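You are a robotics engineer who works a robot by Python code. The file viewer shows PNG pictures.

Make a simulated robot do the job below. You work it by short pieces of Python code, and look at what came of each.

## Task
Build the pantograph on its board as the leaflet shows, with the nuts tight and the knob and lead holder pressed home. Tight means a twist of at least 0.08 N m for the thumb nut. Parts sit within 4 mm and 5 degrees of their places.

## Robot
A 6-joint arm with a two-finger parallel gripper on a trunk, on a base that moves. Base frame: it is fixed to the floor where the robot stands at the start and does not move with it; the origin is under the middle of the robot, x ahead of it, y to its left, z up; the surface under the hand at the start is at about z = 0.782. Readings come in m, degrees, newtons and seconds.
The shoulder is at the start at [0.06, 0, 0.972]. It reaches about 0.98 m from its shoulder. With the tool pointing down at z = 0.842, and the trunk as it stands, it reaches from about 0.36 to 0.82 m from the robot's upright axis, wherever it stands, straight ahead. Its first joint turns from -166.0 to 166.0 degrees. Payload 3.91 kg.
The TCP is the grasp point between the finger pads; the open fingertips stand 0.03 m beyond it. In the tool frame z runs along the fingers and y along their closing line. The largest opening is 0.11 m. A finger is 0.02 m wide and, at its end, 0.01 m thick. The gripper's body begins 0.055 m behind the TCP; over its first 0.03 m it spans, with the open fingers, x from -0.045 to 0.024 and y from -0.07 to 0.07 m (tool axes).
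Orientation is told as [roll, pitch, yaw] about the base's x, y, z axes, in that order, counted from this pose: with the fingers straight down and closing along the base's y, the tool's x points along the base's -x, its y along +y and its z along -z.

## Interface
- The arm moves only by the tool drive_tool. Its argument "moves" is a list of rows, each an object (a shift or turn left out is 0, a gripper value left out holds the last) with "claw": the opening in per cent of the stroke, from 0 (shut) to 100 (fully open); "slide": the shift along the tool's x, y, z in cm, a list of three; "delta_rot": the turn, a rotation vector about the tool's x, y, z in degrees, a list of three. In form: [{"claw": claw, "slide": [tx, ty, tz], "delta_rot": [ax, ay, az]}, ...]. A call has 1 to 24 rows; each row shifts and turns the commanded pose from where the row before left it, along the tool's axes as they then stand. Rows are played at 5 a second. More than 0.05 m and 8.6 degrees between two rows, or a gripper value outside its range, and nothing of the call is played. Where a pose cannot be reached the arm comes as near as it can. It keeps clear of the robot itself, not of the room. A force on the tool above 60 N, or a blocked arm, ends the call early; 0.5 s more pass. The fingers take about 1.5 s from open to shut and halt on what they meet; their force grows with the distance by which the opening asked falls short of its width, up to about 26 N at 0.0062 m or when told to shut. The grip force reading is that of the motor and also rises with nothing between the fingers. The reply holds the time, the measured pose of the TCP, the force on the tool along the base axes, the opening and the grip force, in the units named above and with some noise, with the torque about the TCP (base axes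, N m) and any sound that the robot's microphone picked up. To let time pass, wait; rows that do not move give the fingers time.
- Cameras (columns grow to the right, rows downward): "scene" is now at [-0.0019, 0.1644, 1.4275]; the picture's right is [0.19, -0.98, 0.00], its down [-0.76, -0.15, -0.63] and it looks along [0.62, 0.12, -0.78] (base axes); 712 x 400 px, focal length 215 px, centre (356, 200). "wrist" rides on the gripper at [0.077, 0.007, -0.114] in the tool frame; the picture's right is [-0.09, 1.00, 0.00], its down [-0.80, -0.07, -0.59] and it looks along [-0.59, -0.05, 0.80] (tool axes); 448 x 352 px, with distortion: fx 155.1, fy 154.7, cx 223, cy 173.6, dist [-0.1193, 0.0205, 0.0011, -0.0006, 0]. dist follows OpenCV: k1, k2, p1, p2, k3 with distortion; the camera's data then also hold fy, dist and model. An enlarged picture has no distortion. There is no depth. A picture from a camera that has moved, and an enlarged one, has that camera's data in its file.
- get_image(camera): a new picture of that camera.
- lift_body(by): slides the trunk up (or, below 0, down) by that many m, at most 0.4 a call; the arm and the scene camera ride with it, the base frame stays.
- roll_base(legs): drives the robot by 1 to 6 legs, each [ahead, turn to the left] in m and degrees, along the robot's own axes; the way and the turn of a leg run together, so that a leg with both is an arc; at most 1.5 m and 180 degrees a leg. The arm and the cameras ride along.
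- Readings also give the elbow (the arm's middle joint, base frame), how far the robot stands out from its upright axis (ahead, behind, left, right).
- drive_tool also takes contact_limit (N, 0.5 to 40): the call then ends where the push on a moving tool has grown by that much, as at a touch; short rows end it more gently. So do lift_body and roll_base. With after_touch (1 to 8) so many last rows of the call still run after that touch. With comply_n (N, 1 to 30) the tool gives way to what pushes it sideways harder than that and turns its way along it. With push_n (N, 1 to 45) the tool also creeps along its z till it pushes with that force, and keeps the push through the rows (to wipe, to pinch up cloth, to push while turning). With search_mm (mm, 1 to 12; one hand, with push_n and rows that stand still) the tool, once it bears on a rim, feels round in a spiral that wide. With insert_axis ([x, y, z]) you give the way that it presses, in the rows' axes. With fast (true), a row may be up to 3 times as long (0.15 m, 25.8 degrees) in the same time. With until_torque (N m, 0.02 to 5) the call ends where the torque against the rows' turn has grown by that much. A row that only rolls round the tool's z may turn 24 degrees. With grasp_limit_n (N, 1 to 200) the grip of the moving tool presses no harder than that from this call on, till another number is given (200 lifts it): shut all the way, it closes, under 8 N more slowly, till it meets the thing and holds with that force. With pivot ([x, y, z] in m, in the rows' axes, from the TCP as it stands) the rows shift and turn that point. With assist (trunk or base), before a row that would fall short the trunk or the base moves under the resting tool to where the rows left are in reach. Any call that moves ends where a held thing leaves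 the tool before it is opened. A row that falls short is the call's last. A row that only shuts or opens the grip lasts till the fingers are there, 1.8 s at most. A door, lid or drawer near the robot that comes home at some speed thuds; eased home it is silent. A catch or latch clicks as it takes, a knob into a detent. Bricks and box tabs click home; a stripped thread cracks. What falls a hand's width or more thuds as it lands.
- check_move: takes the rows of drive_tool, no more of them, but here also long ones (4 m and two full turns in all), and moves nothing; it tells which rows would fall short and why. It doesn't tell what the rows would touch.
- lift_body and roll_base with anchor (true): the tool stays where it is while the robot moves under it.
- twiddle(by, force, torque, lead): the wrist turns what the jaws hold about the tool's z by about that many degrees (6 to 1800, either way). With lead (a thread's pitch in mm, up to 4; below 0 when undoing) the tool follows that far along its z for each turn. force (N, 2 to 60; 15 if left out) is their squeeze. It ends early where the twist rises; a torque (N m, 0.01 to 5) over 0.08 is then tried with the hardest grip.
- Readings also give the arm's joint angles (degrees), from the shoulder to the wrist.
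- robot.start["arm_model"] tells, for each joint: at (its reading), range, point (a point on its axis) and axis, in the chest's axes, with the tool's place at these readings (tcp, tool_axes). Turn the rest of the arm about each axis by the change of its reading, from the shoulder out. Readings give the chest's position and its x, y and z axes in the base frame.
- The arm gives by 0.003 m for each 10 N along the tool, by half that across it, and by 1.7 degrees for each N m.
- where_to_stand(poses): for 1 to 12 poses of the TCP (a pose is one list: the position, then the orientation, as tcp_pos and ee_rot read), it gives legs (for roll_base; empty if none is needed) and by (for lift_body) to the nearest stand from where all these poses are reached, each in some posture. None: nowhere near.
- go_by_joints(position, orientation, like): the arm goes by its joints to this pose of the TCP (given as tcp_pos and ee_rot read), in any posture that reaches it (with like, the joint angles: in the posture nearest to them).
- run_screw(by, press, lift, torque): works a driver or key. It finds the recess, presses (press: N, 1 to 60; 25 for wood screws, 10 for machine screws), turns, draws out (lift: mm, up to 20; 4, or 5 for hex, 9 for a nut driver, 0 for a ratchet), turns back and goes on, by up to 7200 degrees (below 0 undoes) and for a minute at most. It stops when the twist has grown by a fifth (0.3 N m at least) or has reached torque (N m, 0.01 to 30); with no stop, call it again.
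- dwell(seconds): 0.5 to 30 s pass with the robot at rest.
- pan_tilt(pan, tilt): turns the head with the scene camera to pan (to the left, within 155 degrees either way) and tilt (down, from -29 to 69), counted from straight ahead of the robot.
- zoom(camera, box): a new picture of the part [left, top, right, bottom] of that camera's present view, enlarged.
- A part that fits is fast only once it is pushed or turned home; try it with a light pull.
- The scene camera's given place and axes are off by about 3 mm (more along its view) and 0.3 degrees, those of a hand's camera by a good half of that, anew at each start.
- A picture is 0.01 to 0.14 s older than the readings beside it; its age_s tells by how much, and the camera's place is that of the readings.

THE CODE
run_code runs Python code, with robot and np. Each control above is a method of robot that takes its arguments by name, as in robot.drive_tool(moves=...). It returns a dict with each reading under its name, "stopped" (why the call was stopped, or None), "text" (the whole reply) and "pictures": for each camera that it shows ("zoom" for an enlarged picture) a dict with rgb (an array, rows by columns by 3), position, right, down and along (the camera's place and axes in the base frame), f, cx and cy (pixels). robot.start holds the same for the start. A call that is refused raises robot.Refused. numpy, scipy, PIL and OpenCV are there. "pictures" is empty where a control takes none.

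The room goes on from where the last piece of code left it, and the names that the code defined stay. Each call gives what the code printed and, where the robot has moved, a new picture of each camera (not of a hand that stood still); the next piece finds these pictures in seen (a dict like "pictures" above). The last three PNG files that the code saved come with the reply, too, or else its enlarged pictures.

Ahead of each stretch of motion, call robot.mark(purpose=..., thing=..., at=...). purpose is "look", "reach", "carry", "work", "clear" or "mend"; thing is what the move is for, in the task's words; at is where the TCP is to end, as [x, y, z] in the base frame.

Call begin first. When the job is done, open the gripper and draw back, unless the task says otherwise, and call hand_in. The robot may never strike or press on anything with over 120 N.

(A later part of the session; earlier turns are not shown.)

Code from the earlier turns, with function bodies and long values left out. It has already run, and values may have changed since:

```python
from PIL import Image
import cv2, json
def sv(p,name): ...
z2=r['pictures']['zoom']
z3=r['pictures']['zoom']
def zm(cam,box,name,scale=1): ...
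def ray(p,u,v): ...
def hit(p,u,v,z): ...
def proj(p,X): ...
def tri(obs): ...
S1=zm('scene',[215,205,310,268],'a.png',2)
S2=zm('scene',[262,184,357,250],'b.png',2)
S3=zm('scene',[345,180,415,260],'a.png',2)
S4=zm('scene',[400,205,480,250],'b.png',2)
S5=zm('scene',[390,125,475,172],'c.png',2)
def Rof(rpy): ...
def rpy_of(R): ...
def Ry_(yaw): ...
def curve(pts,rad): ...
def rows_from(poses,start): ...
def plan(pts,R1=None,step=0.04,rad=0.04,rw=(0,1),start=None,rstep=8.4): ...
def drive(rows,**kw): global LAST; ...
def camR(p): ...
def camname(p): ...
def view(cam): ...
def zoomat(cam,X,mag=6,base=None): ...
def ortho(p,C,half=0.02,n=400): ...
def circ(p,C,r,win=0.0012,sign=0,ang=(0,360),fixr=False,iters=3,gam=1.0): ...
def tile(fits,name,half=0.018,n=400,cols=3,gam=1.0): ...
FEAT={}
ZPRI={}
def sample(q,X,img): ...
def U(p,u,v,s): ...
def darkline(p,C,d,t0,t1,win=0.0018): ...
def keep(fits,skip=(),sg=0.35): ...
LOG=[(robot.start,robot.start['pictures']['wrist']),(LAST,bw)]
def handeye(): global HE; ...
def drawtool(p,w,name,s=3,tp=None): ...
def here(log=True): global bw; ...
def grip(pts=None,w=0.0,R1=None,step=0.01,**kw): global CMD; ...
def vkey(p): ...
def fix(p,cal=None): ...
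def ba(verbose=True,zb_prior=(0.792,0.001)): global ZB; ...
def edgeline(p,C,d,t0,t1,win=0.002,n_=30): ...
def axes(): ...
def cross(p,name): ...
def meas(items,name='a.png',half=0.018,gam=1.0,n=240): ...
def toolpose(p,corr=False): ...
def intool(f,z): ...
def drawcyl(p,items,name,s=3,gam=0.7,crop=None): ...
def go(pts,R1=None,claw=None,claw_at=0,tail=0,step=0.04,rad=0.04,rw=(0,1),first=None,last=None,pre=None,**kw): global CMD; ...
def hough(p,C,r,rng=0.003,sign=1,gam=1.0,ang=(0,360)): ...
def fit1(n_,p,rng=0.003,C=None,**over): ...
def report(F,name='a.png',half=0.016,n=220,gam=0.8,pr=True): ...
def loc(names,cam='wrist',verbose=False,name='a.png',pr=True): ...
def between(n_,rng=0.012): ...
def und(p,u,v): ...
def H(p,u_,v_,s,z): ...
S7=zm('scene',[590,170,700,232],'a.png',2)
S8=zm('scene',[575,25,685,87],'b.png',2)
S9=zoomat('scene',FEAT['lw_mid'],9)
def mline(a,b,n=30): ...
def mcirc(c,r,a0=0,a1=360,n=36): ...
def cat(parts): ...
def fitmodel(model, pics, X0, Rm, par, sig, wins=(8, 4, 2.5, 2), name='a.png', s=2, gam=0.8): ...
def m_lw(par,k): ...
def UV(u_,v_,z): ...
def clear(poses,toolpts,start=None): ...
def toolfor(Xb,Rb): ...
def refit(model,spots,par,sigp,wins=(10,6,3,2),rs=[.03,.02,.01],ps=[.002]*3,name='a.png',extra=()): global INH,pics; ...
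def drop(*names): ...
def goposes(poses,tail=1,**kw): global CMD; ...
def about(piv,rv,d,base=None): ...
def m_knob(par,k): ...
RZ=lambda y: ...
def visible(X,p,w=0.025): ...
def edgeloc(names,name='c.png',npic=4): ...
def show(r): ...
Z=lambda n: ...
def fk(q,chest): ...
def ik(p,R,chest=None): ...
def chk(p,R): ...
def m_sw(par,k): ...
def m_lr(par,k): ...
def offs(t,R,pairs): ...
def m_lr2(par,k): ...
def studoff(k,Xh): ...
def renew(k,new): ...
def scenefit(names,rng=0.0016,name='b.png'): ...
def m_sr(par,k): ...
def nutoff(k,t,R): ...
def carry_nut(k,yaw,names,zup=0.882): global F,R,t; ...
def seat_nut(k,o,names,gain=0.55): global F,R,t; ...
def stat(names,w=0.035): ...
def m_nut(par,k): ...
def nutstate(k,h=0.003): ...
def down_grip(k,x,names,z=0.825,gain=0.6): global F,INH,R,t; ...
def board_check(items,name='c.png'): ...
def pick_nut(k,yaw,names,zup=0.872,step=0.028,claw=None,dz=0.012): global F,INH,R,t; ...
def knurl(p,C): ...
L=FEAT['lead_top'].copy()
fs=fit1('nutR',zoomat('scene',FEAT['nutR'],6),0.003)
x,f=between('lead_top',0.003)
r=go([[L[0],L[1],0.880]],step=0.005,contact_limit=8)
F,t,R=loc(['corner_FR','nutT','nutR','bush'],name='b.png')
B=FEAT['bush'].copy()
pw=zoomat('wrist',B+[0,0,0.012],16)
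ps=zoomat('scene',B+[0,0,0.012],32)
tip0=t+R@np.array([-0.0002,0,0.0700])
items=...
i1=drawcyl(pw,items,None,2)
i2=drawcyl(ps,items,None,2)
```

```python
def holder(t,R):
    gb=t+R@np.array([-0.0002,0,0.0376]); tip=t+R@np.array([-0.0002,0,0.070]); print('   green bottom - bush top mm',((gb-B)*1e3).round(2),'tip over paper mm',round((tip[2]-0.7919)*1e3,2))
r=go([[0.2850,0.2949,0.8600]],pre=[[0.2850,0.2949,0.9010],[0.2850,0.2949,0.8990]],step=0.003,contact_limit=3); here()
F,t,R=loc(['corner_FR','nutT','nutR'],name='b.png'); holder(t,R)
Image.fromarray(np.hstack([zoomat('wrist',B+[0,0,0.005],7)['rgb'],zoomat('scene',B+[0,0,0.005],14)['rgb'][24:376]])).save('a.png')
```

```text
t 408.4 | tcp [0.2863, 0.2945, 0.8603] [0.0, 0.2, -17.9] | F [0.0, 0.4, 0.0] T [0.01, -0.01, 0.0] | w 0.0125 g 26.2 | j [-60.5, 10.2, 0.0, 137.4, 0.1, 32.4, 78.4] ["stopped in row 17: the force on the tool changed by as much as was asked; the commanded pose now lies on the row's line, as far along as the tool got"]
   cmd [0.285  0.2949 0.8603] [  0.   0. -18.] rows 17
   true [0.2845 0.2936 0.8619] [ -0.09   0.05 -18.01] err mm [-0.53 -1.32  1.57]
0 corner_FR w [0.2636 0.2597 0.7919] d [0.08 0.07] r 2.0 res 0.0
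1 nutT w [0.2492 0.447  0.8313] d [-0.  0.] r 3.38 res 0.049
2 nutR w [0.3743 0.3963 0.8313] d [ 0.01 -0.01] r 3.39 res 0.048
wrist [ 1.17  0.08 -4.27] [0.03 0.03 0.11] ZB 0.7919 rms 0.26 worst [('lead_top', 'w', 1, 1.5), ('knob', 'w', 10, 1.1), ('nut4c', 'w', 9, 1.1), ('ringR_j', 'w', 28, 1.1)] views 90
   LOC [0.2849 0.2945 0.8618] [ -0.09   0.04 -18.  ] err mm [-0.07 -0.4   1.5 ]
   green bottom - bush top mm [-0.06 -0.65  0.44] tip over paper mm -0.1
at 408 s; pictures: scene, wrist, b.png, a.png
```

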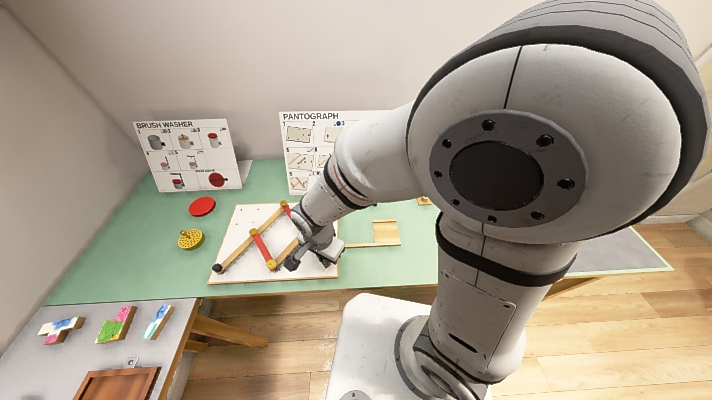

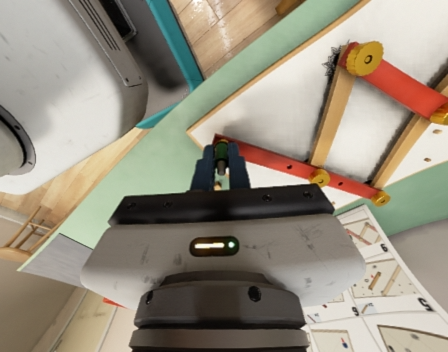

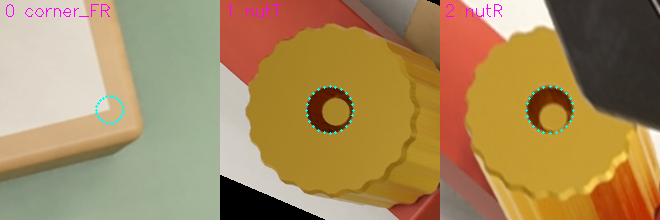

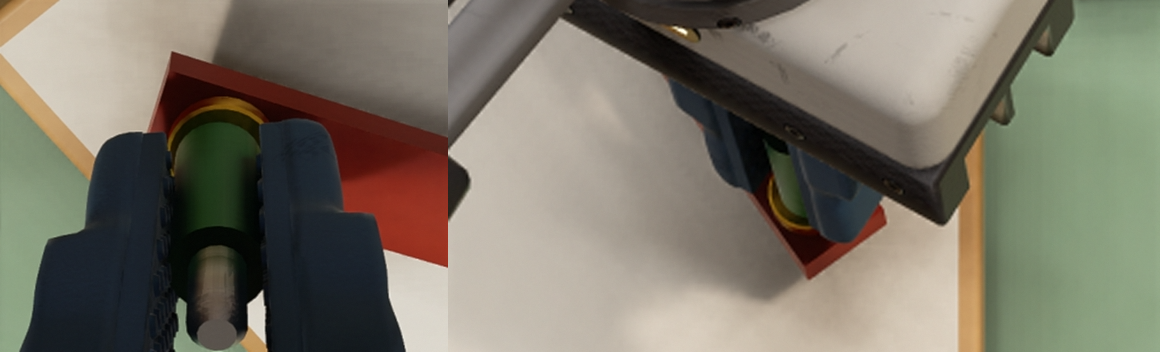

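```python
for r_,_ in LOG:
    if 'snap' in r_['text'] or 'click' in r_['text']:
        print(r_['text'][:900]); print('--')
for r_,_ in LOG:
    if abs(r_['tcp_pos'][0]-0.2127)<0.01 and abs(r_['tcp_pos'][1]-0.5966)<0.01: show(r_)
```

```text
time_s: 73.5
tcp_pos: [0.213, 0.5969, 0.8474]
ee_rot: [-0.3, -0.1, -21.1]
contact_force: [0.5, -2.8, 2.1]
ft_torque: [-0.01, 0.02, 0.02]
width: 0.0209
grasp_force: 25.6
joint angles: [-81.1, 40.9, 0.0, 87.1, 0.0, 52.3, 102.1]
elbow: [0.1647, 0.2877, 1.252]
joints allow a turn about the tool's z of: [70.0, -270.0]
trunk travel left (down, up): [-0.397, 0.213]
robot x, y, heading: [0.0586, 0.0001, 0.3]
stands out: [0.26, 0.26, 0.658, 0.263]
chest position: [0.0595, -0.001, 0.971]
chest axes: [[1.0, -0.0001, 0.0], [0.0001, 1.0, 0.0002], [0.0, -0.0002, 1.0]]
head pan, tilt: [10.8, 51.1]
heard: snap
stops so far: 1
stopped in row 10: the force on the tool changed by as much as was asked; the commanded pose now lies on the row's line, as far along as the tool got
--
t 15.1 | tcp [0.2127, 0.5922, 0.8637] [-0.2, -0.2, 0.0] | F [0.8, -0.6, 0.4] T [-0.04, -0.03, 0.03] | w 0.0168 g 26.0 | j [-75.7, 40.5, 0.0, 84.8, -0.2, 54.8, 75.8] []
t 16.5 | tcp [0.2156, 0.5974, 0.8549] [-0.3, -0.2, 0.0] | F [-0.3, -0.5, 0.6] T [0.0, 0.06, 0.0] | w 0.0168 g 25.9 | j [-75.4, 41.8, 0.0, 83.9, -0.1, 54.5, 75.5] ["stopped in row 5: the force on the tool changed by as much as was asked; the commanded pose now lies on the row's line, as far along as the tool got"]
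t 18.9 | tcp [0.2133, 0.5981, 0.8263] [-0.2, -0.2, 0.0] | F [-0.6, -0.9, -0.9] T [-0.01, -0.01, 0.05] | w 0.0168 g 26.3 | j [-75.6, 44.0, 0.0, 84.7, -0.2, 51.4, 75.7] []
t 68.5 | tcp [0.2122, 0.5982, 0.8615] [-0.1, 0.0, -21.1] | F [-1.5, -0.7, -0.2] T [0.03, -0.01, 0.02] | w 0.0209 g 26.3 | j [-81.3, 39.9, 0.0, 86.4, 0.0, 53.8, 102.3] ['mean force: [-0.15, 0.42, -0.08]']
t 69.4 | tcp [0.2133, 0.597, 0.8596] [-0.2, 0.0, -21.1] | F [-0.5, 0.7, -0.1] T [0.0, 0.03, 0.01] | w 0.0209 g 25.5 | j [-81.0, 39.8, 0.0, 86.9, 0.0, 53.5, 102.1] ['mean force: [-0.18, -0.4, 0.21]']
t 71.0 | tcp [0.2147, 0.5955, 0.8562] [-0.2, 0.0, -21.1] | F [-0.8, 0.3, 0.1] T [0.03, 0.03, -0.02] | w 0.0209 g 25.7 | j [-80.9, 39.9, 0.0, 87.2, 0.1, 53.0, 102.0] ["stopped in row 5: the force on the tool changed by as much as was asked; the commanded pose now lies on the row's line, as far along as the tool got"]
t 73.5 | tcp [0.213, 0.5969, 0.8474] [-0.3, -0.1, -21.1] | F [0.5, -2.8, 2.1] T [-0.01, 0.02, 0.02] | w 0.0209 g 25.6 | j [-81.1, 40.9, 0.0, 87.1, 0.0, 52.3, 102.1] ['heard: snap', "stopped in row 10: the force on the tool changed by as much as was asked; the commanded pose now lies on the row's line, as far along as the tool got"]
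at 408 s; pictures: none, as the robot has not moved
```

```python
robot.mark(purpose='work',thing='lead holder',at=[0.2850,0.2950,0.860])
r=go([[0.2850,0.2950,0.8560]],step=0.001,contact_limit=12); here()
F,t,R=loc(['corner_FR','nutT','nutR'],name='b.png'); holder(t,R)
x,f=None,None
Image.fromarray(np.hstack([zoomat('wrist',B+[0,0,0.005],7)['rgb'],zoomat('scene',B+[0,0,0.005],14)['rgb'][24:376]])).save('a.png')
```

```text
t 409.9 | tcp [0.2863, 0.2946, 0.8603] [0.0, 0.2, -17.9] | F [0.5, -0.2, 9.0] T [-0.07, 0.01, -0.02] | w 0.0125 g 25.6 | j [-60.5, 10.3, 0.0, 137.4, 0.1, 32.4, 78.4] []
   cmd [0.285 0.295 0.856] [  0.   0. -18.] rows 7
   true [0.2844 0.2937 0.8618] [ -0.09   0.02 -18.  ] err mm [-0.57 -1.33  5.81]
0 corner_FR w [0.2636 0.2596 0.7919] d [ 0.01 -0.  ] r 2.0 res 0.0
1 nutT w [0.2491 0.447  0.8313] d [-0.  0.] r 3.38 res 0.05
2 nutR w [0.3743 0.3963 0.8313] d [ 0.01 -0.01] r 3.38 res 0.049
wrist [ 1.18  0.07 -4.29] [0.03 0.03 0.11] ZB 0.7919 rms 0.26 worst [('lead_top', 'w', 1, 1.5), ('knob', 'w', 10, 1.1), ('nut4c', 'w', 9, 1.1), ('ringR_j', 'w', 28, 1.1)] views 91
   LOC [0.2849 0.2945 0.8617] [ -0.08   0.02 -17.99] err mm [-0.11 -0.49  5.71]
   green bottom - bush top mm [-0.08 -0.64  0.35] tip over paper mm -0.19
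at 410 s; pictures: scene, wrist, b.png, a.png
```

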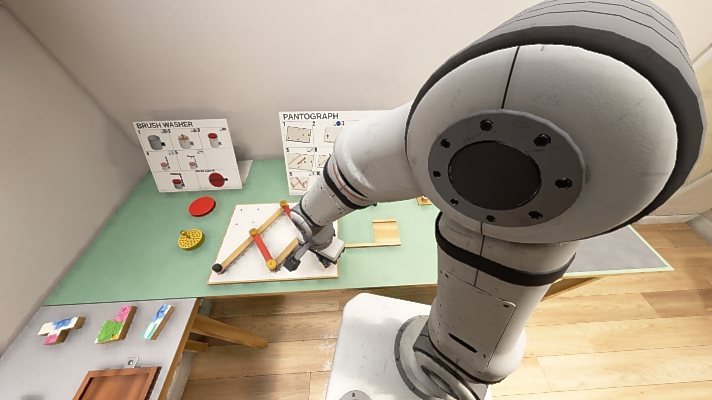

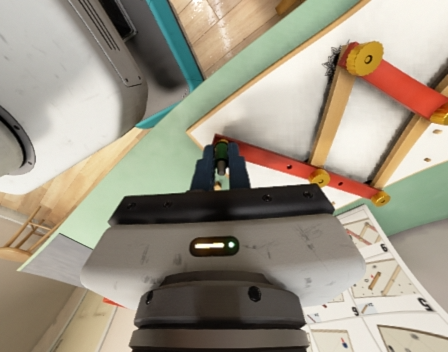

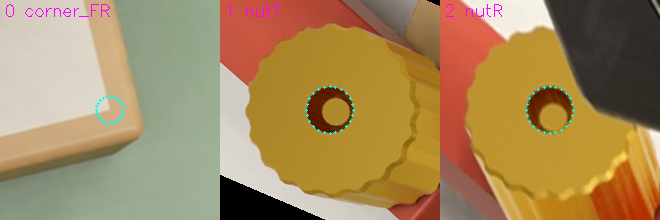

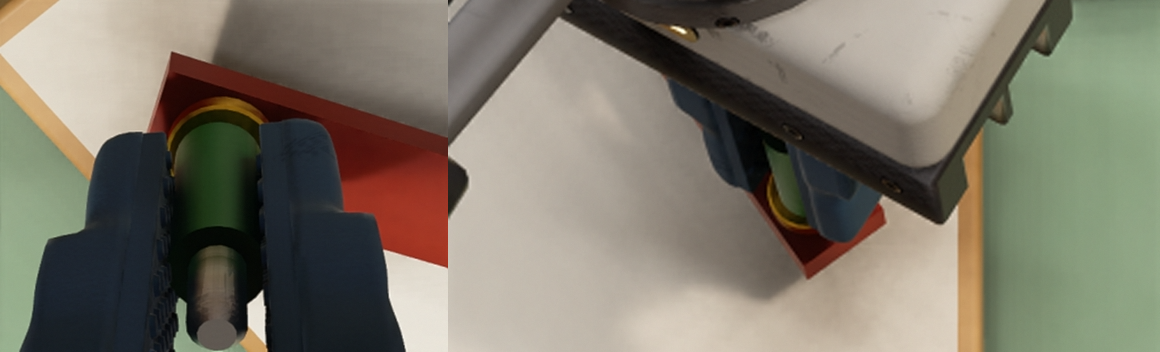

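```python
r=go([[0.2850,0.2950,0.8515]],step=0.001,contact_limit=12); here()
F,t,R=loc(['corner_FR','nutT','nutR'],name='b.png',pr=False); holder(t,R)
Image.fromarray(np.hstack([zoomat('wrist',B+[0,0,0.005],7)['rgb'],zoomat('scene',B+[0,0,0.005],14)['rgb'][24:376]])).save('a.png')
```

```text
t 411.6 | tcp [0.2864, 0.2947, 0.8602] [0.0, 0.1, -17.9] | F [-1.1, -1.6, 20.8] T [-0.11, 0.05, 0.03] | w 0.0125 g 25.9 | j [-60.5, 10.4, 0.0, 137.3, 0.1, 32.3, 78.5] []
   cmd [0.285  0.295  0.8515] [  0.   0. -18.] rows 7
   true [0.2846 0.2937 0.8617] [ -0.06   0.   -18.  ] err mm [-0.42 -1.29 10.23]
wrist [ 1.2   0.07 -4.31] [0.03 0.03 0.11] ZB 0.7919 rms 0.26 worst [('lead_top', 'w', 1, 1.5), ('knob', 'w', 10, 1.1), ('nut4c', 'w', 9, 1.1), ('ringR_j', 'w', 28, 1.1)] views 92
   LOC [0.285  0.2946 0.8616] [ -0.04   0.   -17.99] err mm [-0.02 -0.43 10.09]
   green bottom - bush top mm [ 0.03 -0.57  0.23] tip over paper mm -0.31
at 412 s; pictures: scene, wrist, b.png, a.png
```

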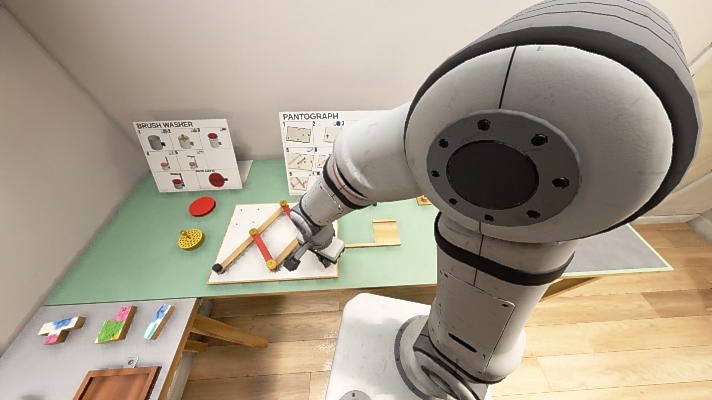

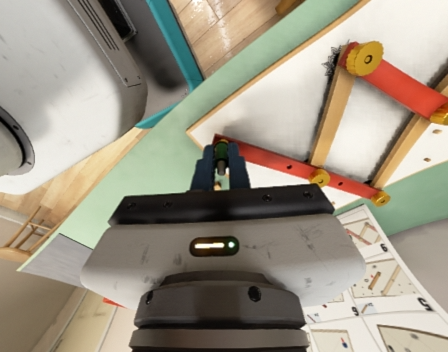

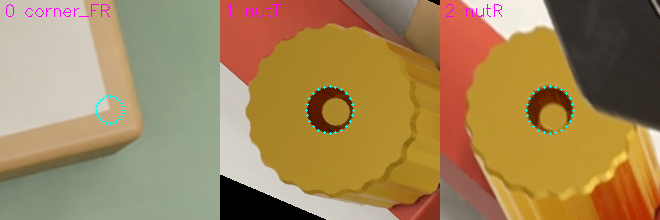

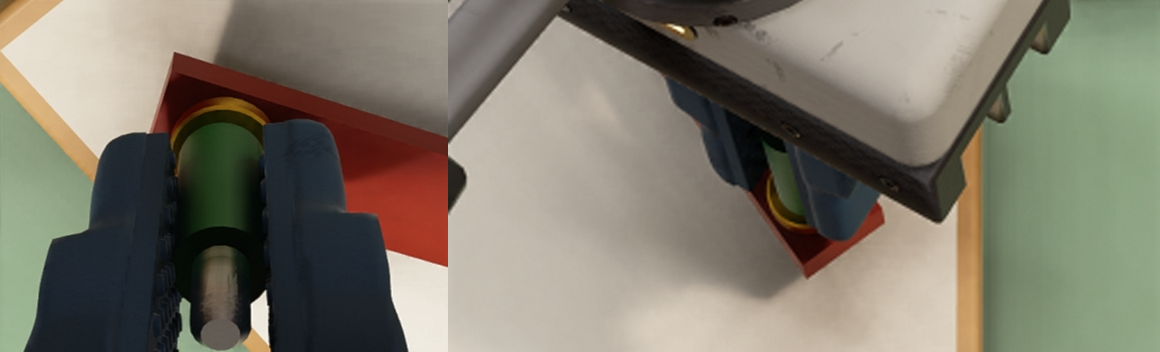

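```python
robot.mark(purpose='work',thing='lead holder',at=[0.2850,0.2950,0.865])
box_w=None
p0w=zoomat('wrist',t+R@np.array([0,0,0.0376]),12)
go([[0.2850,0.2950,0.8615]],step=0.004)
r=go([[0.2850,0.2950,0.8655]],step=0.001,tail=2,contact_limit=3); here()
F,t,R=loc(['corner_FR','nutT','nutR'],name='b.png',pr=True); holder(t,R)
p1w=zoomat('wrist',t+R@np.array([0,0,0.0376]),12)
Image.fromarray(np.hstack([p0w['rgb'],p1w['rgb'],zoomat('scene',B+[0,0,0.005],20)['rgb'][24:376,132:580]])).save('a.png')
```

```text
t 412.6 | tcp [0.2861, 0.2942, 0.8631] [0.0, 0.2, -17.9] | F [-1.0, -0.1, -0.7] T [0.01, 0.0, 0.0] | w 0.0125 g 25.8 | j [-60.6, 9.8, 0.0, 137.3, 0.1, 32.9, 78.4] []
   cmd [0.285  0.295  0.8615] [  0.   0. -18.] rows 4
t 414.4 | tcp [0.2864, 0.2949, 0.8679] [0.0, 0.2, -17.9] | F [-0.1, 0.3, -1.6] T [0.0, 0.03, 0.01] | w 0.0125 g 25.8 | j [-60.5, 9.6, 0.0, 136.9, 0.1, 33.5, 78.4] ['mean force: [0.19, -0.07, -0.28]']
   cmd [0.285  0.295  0.8655] [  0.   0. -18.] rows 8
   true [0.2855 0.2962 0.8671] [ -0.01   0.05 -17.96] err mm [0.45 1.19 1.56]
0 corner_FR w [0.2633 0.2593 0.7919] d [-0.23 -0.25] r 2.0 res 0.0
1 nutT w [0.2491 0.4469 0.8313] d [-0. -0.] r 3.37 res 0.05
2 nutR w [0.3743 0.3963 0.8312] d [-0.    0.01] r 3.38 res 0.049
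wrist [ 1.2   0.08 -4.3 ] [0.03 0.03 0.11] ZB 0.7919 rms 0.27 worst [('nutR', 'w', 92, 1.7), ('lead_top', 'w', 1, 1.5), ('corner_FR', 'w', 92, 1.1), ('knob', 'w', 10, 1.1)] views 93
   LOC [0.2856 0.2957 0.8673] [  0.02   0.05 -17.95] err mm [0.64 0.66 1.75]
   green bottom - bush top mm [0.67 0.57 5.9 ] tip over paper mm 5.35
at 414 s; pictures: scene, wrist, b.png, a.png
```

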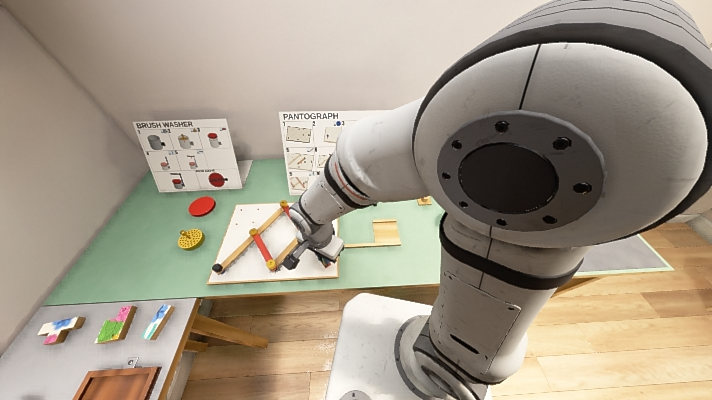

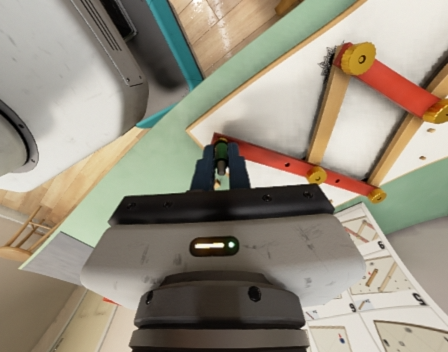

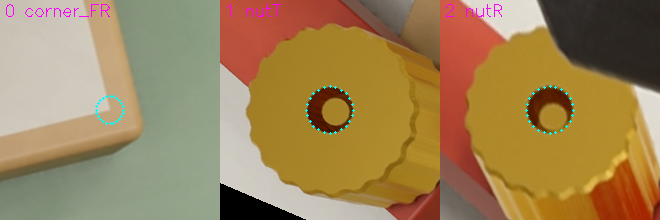

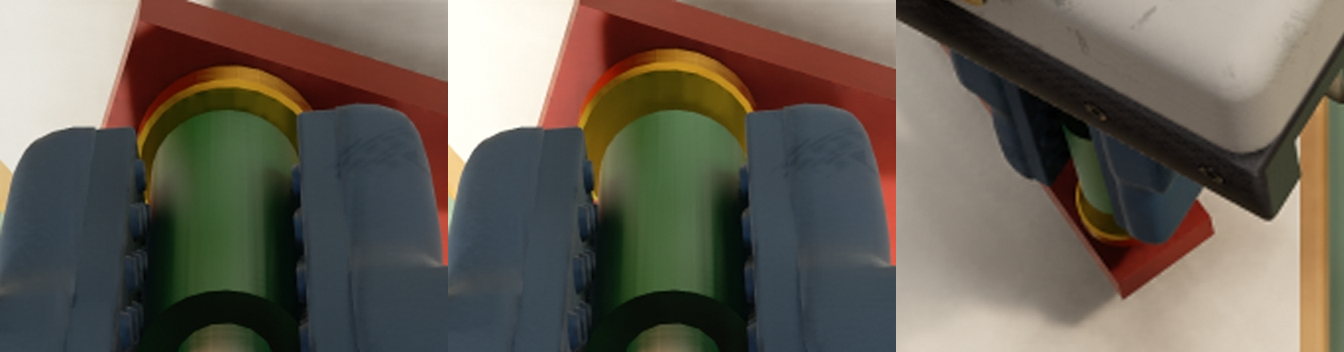

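```python
az=162 # direction to the hand camera
out=[]
for nm,p in (('before',pw),('pressed',p0w),('pulled',p1w)):
    q=fix(p); print(nm,q['position'])
    # rectified top view at the bush's top plane
    g=np.arange(-0.018,0.018,0.00006); Xg=np.zeros((len(g),len(g),3)); ex=np.array([np.cos(np.radians(az)),np.sin(np.radians(az)),0]); ey=np.array([np.sin(np.radians(az)),-np.cos(np.radians(az)),0])
    Xg=B+(-g[:,None,None])*ex+g[None,:,None]*ey
    im=np.ascontiguousarray((255*(sample(q,Xg,p['rgb'].astype(float))/255)**0.7).astype(np.uint8))
    for r_ in (0.0035,0.007,0.0087):
        for a in np.linspace(0,2*np.pi,40): cv2.circle(im,(int(300+r_/0.00006*np.cos(a)),int(300+r_/0.00006*np.sin(a))),1,(0,255,255),-1)
    out.append(im)
Image.fromarray(np.hstack(out)).save('a.png')
```

```text
before [0.2116 0.3275 1.0201]
pressed [0.212  0.3271 0.9791]
pulled [0.2126 0.328  0.9849]
at 414 s; pictures: a.png
```

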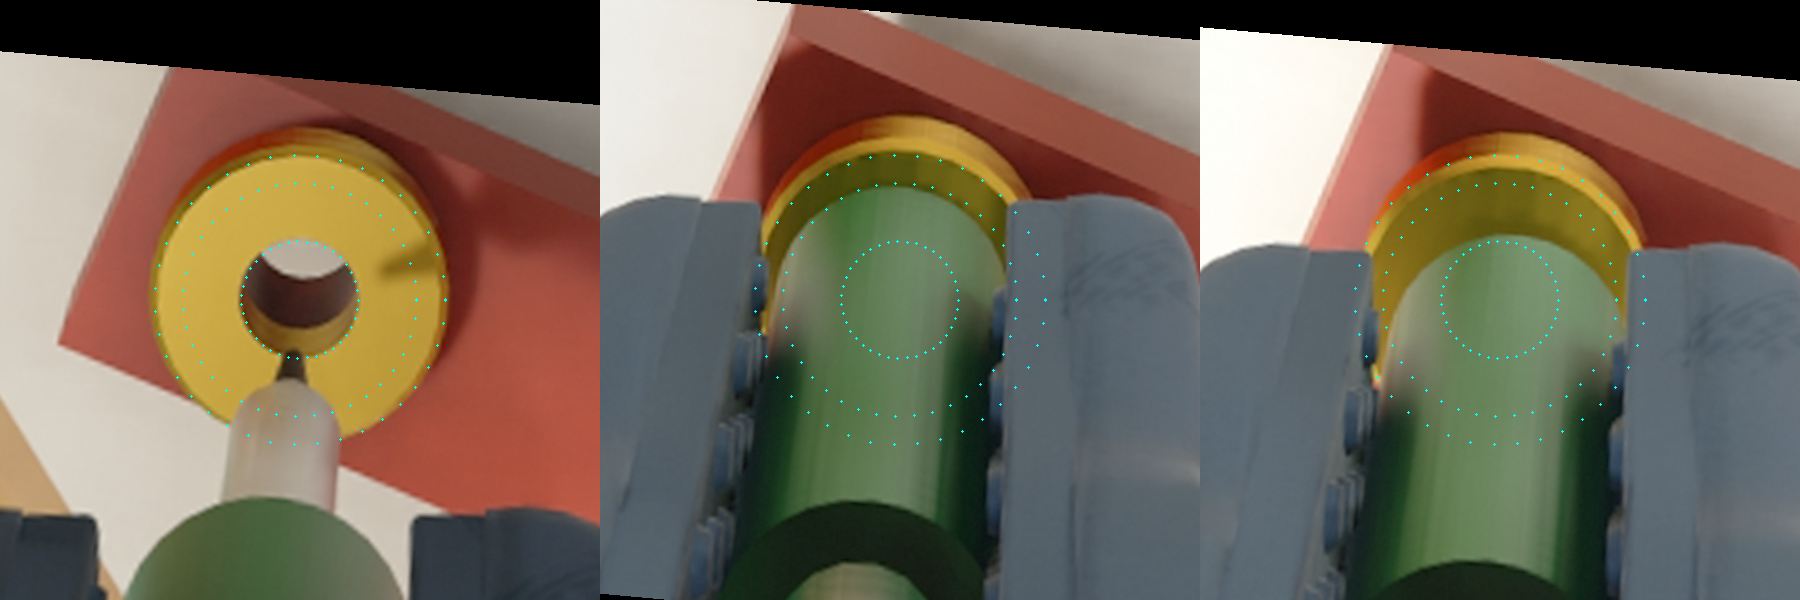

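```python
drop('nutT','nutR','corner_FR')
t,R=edgeloc(['corner_FR','corner_BR','corner_BL','corner_paper_FL'],name='b.png'); holder(t,R)
for n_ in ('nutT','nutR','nutA','nutJ'):
    try:
        f=fit1(n_,zoomat('wrist',FEAT[n_],6),0.003); g_=fit1(n_,zoomat('scene',FEAT[n_],6),0.003)
        print(n_,FEAT[n_],((f['C']-FEAT[n_])*1e3).round(2),round(f['res']*1e3,3),((g_['C']-FEAT[n_])*1e3).round(2),round(g_['res']*1e3,3))
    except Exception as e: print(n_,e)
def rect(p,az=162,h=0.024,px=0.00008,C=None):
    C=B if C is None else C
    q=fix(p); g=np.arange(-h,h,px); ex=np.array([np.cos(np.radians(az)),np.sin(np.radians(az)),0]); ey=np.array([np.sin(np.radians(az)),-np.cos(np.radians(az)),0])
    Xg=C+(-g[:,None,None])*ex+g[None,:,None]*ey
    im=np.ascontiguousarray((255*(sample(q,Xg,p['rgb'].astype(float))/255)**0.7).astype(np.uint8)); c=h/px
    for r_ in (0.0035,0.007,0.0087):
        for a in np.linspace(0,2*np.pi,40): cv2.circle(im,(int(c+r_/px*np.cos(a)),int(c+r_/px*np.sin(a))),1,(0,255,255),-1)
    return im
ps1=zoomat('scene',B,24); pw1=zoomat('wrist',B,8)
Image.fromarray(np.vstack([np.hstack([rect(ps),rect(ps1)]),np.hstack([rect(pw),rect(pw1)])])).save('a.png')
```

```text
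fit dpos [-0.18 -0.01  0.28] drot [-0.   -0.01  0.05] par [] | sd [0.15 0.29 0.39] [0.04 0.06 0.02] | n 129 med px 0.09
wrist [ 1.2   0.08 -4.29] [0.03 0.03 0.11] ZB 0.7919 rms 0.26 worst [('lead_top', 'w', 1, 1.5), ('knob', 'w', 10, 1.1), ('nut4c', 'w', 9, 1.1), ('ringR_j', 'w', 28, 1.1)] views 93
   LOC [0.2857 0.2957 0.867 ] [ -0.     0.05 -18.  ] err mm [0.75 0.69 1.55]
   green bottom - bush top mm [0.77 0.59 5.69] tip over paper mm 5.15
nutT [0.2491 0.447  0.8313] [ 0.21 -0.16  0.  ] 0.05 [ 0.26 -0.11  0.  ] 0.033
nutR [0.3743 0.3963 0.8313] [ 0.01 -0.06  0.  ] 0.05 [ 3.02 -2.04  0.  ] 0.12
nutA [0.4631 0.4981 0.8313] [0.14 0.06 0.  ] 0.032 [-0.04 -0.01  0.  ] 0.051
nutJ [0.3378 0.5472 0.8313] [-0.26  0.18  0.  ] 0.049 [-0.26  0.1   0.  ] 0.037
at 414 s; pictures: b.png, a.png
```

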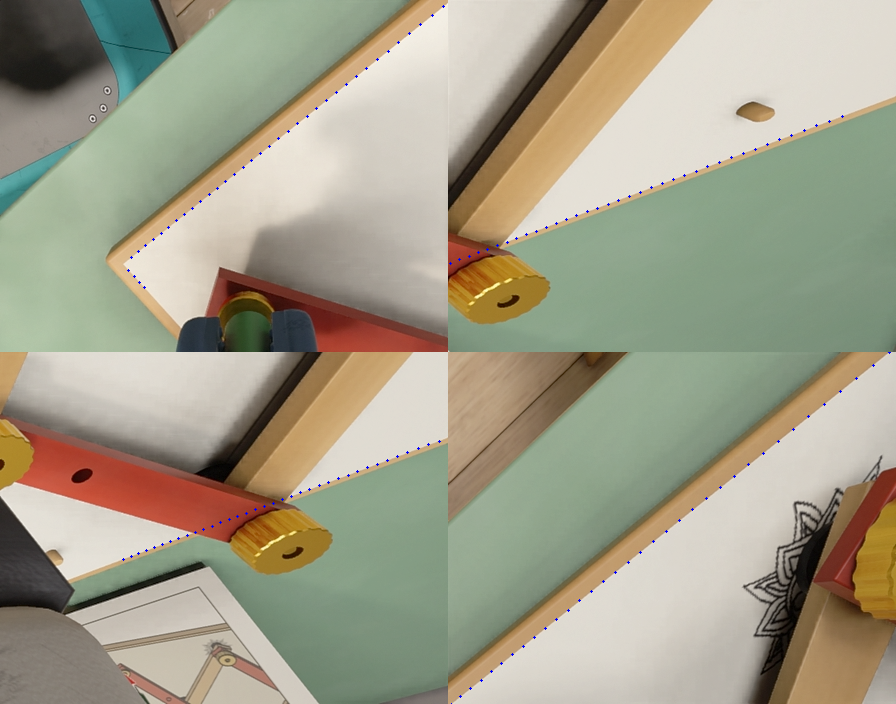

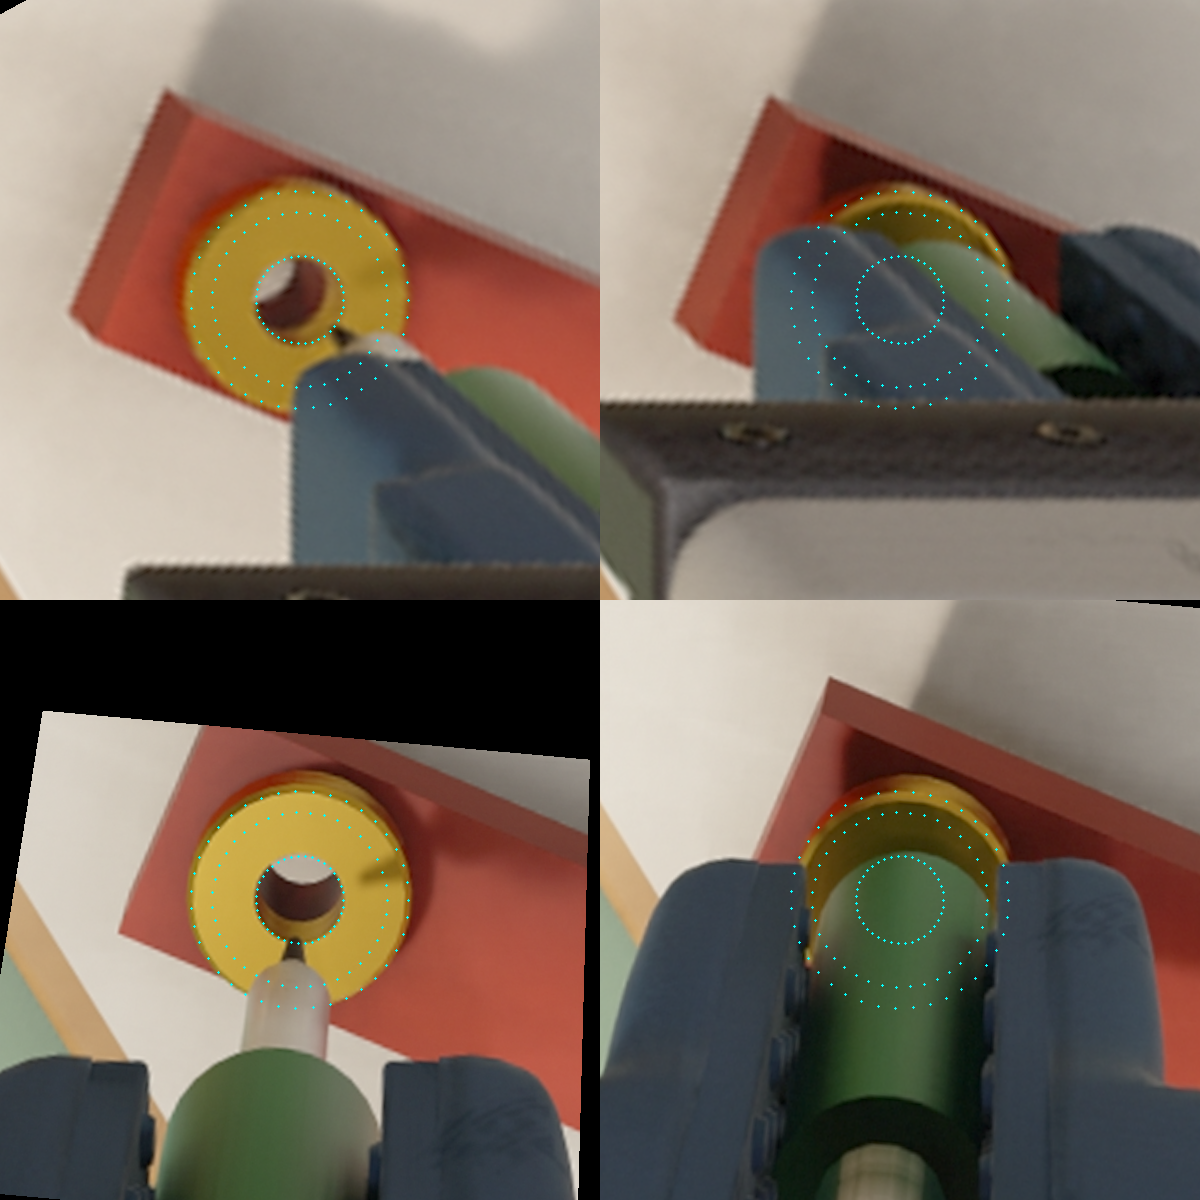

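```python
robot.mark(purpose='mend',thing='lead holder',at=[0.2855,0.2953,0.901])
r=go([[0.2855,0.2953,0.9010]],step=0.005,tail=1,contact_limit=4); here()
t,R=edgeloc(['corner_FR','corner_BR','corner_BL','corner_paper_FL'],name='b.png'); holder(t,R)
pw2=zoomat('wrist',B,8); ps2=zoomat('scene',B,24)
fw=fit1('bush',pw2,0.003); fs=fit1('bush',ps2,0.003); X,e=tri([(fix(pw2),*fw['uv']),(fix(ps2),*fs['uv'])])
print(B,fw['C'],fw['r'],fw['res'],fs['C'],fs['r'],fs['res'],X,e)
tt=t+R@np.array([-0.0002,0,-0.009]); f=fit1('lead_top',zoomat('wrist',tt,6),0.002,C=tt); print('top in hand',((R.T@(f['C']-t))*1e3).round(2))
Image.fromarray(np.hstack([rect(pw2),rect(ps2)])).save('a.png')
```

```text
t 416.6 | tcp [0.2861, 0.2949, 0.9024] [0.0, 0.2, -17.9] | F [0.0, -0.6, -0.1] T [0.0, -0.02, -0.05] | w 0.0125 g 25.7 | j [-60.4, 4.9, 0.0, 135.1, 0.1, 40.0, 78.3] []
   cmd [0.2855 0.2953 0.901 ] [  0.   0. -18.] rows 10
   true [0.2854 0.2944 0.902 ] [ -0.05   0.12 -18.07] err mm [-0.07 -0.87  0.97]
   fit dpos [-0.16 -0.05 -0.67] drot [ 0.01  0.02 -0.05] par [] | sd [0.19 0.28 0.39] [0.04 0.06 0.02] | n 160 med px 0.01
wrist [ 1.2   0.08 -4.3 ] [0.03 0.03 0.11] ZB 0.7919 rms 0.26 worst [('lead_top', 'w', 1, 1.5), ('knob', 'w', 10, 1.1), ('nut4c', 'w', 9, 1.1), ('ringR_j', 'w', 28, 1.1)] views 94
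   LOC [0.2856 0.2945 0.9026] [ -0.04   0.1  -18.02] err mm [ 0.14 -0.79  1.59]
   green bottom - bush top mm [ 0.63 -0.6  41.24] tip over paper mm 40.69
[0.2851 0.295  0.8238] [0.2853 0.2945 0.8237] 0.0035416248311556436 1.5097284129538197e-05 [0.2855 0.2945 0.8237] 0.0035497888077220215 4.273856774006119e-05 [0.2853 0.2945 0.8238] [0.09, 0.09]
top in hand [-0.25  0.03 -9.  ]
at 417 s; pictures: scene, wrist, b.png, a.png
```

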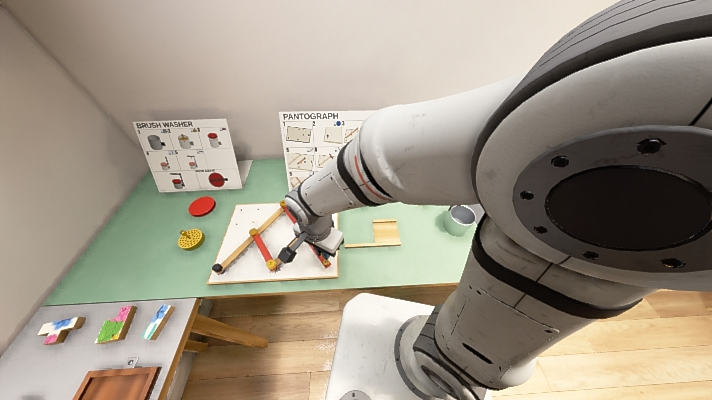

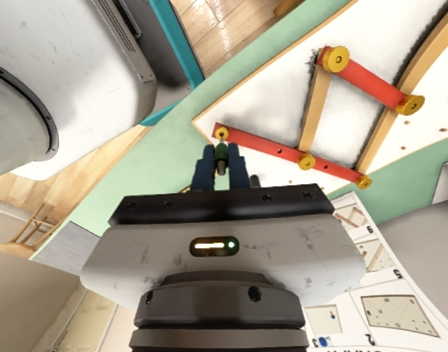

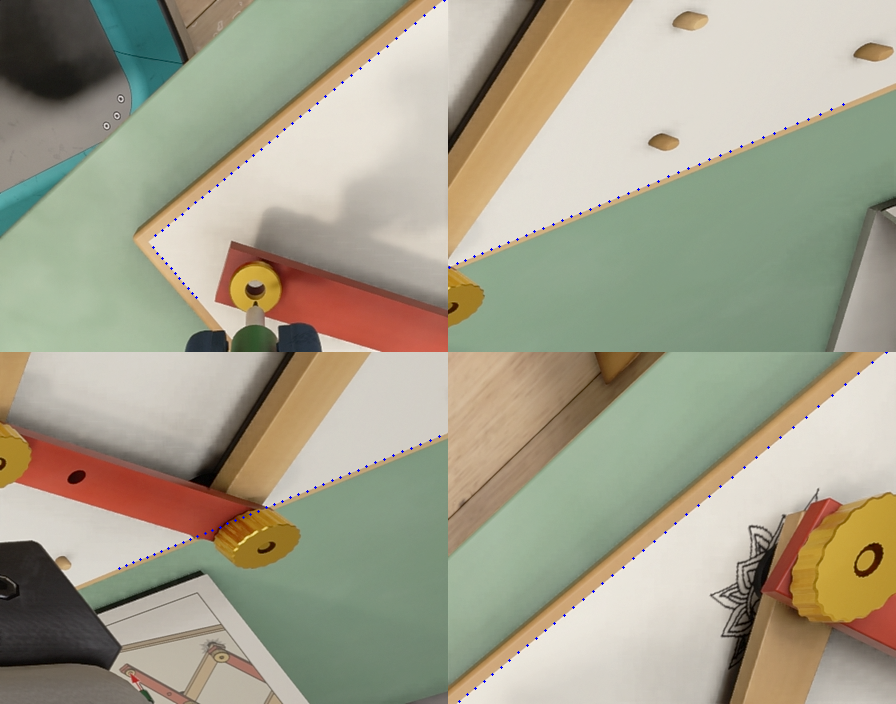

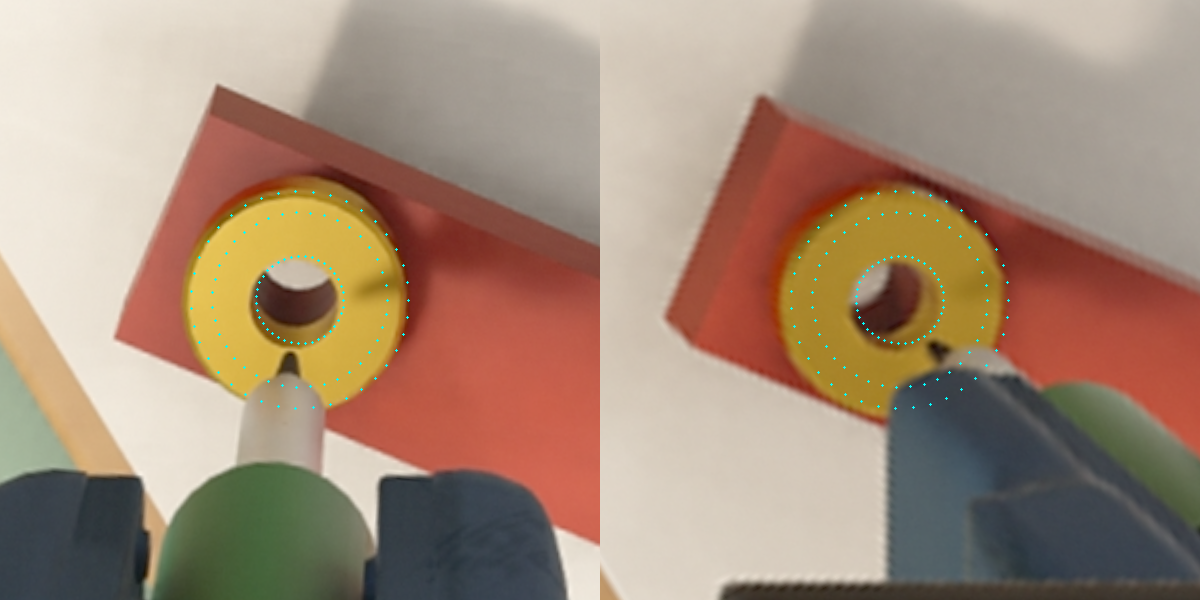

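```python
import os
print(os.getcwd(), sorted(os.listdir('.'))[:80])
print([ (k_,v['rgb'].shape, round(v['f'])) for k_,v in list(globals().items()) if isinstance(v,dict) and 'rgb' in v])
z=robot.zoom(camera='wrist',box=[290,170,448,352])['pictures']['zoom']; Image.fromarray(z['rgb'][::-1,::-1]).resize((z['rgb'].shape[1]*2,z['rgb'].shape[0]*2),Image.LANCZOS).save('a.png')
```

```text
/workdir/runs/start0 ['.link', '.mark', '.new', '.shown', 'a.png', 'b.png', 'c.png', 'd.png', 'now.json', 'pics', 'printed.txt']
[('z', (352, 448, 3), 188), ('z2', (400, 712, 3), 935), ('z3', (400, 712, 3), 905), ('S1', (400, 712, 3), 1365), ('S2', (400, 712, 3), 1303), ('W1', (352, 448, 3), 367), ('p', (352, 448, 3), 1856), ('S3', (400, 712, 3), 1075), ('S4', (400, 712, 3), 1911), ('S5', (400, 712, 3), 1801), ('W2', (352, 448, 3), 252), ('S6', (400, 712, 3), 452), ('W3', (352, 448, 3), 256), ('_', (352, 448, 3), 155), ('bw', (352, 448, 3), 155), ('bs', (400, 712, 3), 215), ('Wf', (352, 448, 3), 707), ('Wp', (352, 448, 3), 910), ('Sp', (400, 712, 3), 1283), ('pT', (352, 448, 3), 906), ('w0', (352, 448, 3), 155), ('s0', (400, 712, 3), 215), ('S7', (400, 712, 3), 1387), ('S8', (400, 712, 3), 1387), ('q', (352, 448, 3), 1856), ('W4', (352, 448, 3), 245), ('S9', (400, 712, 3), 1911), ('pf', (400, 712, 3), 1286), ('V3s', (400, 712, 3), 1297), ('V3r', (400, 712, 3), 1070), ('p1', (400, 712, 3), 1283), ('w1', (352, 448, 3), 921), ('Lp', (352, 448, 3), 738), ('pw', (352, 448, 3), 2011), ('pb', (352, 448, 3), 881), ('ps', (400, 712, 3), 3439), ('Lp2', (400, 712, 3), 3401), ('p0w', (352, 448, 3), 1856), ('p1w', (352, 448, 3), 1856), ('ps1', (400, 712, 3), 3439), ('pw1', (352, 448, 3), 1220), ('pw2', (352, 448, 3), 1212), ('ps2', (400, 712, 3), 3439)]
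at 417 s; pictures: a.png
```

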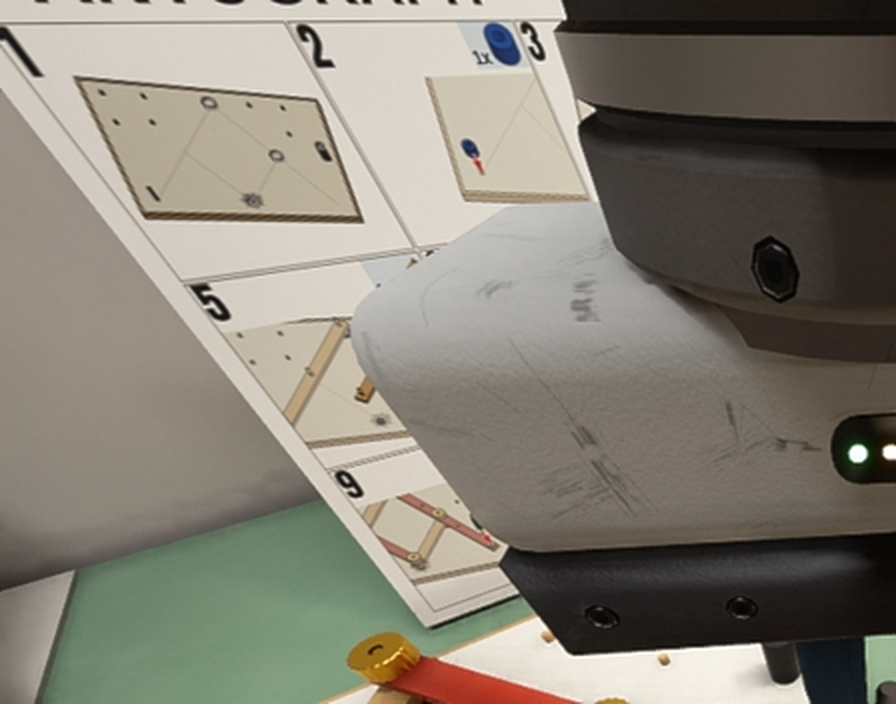

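```python
Image.fromarray(np.vstack([np.hstack([z2['rgb'],z3['rgb']]),np.hstack([S1['rgb'],S2['rgb']]),np.hstack([S4['rgb'],S5['rgb']])])).save('a.png')
Image.fromarray(np.vstack([np.hstack([S7['rgb'],S8['rgb']]),np.hstack([S9['rgb'],S3['rgb']])])).save('b.png')
```

```text
at 417 s; pictures: a.png, b.png
```

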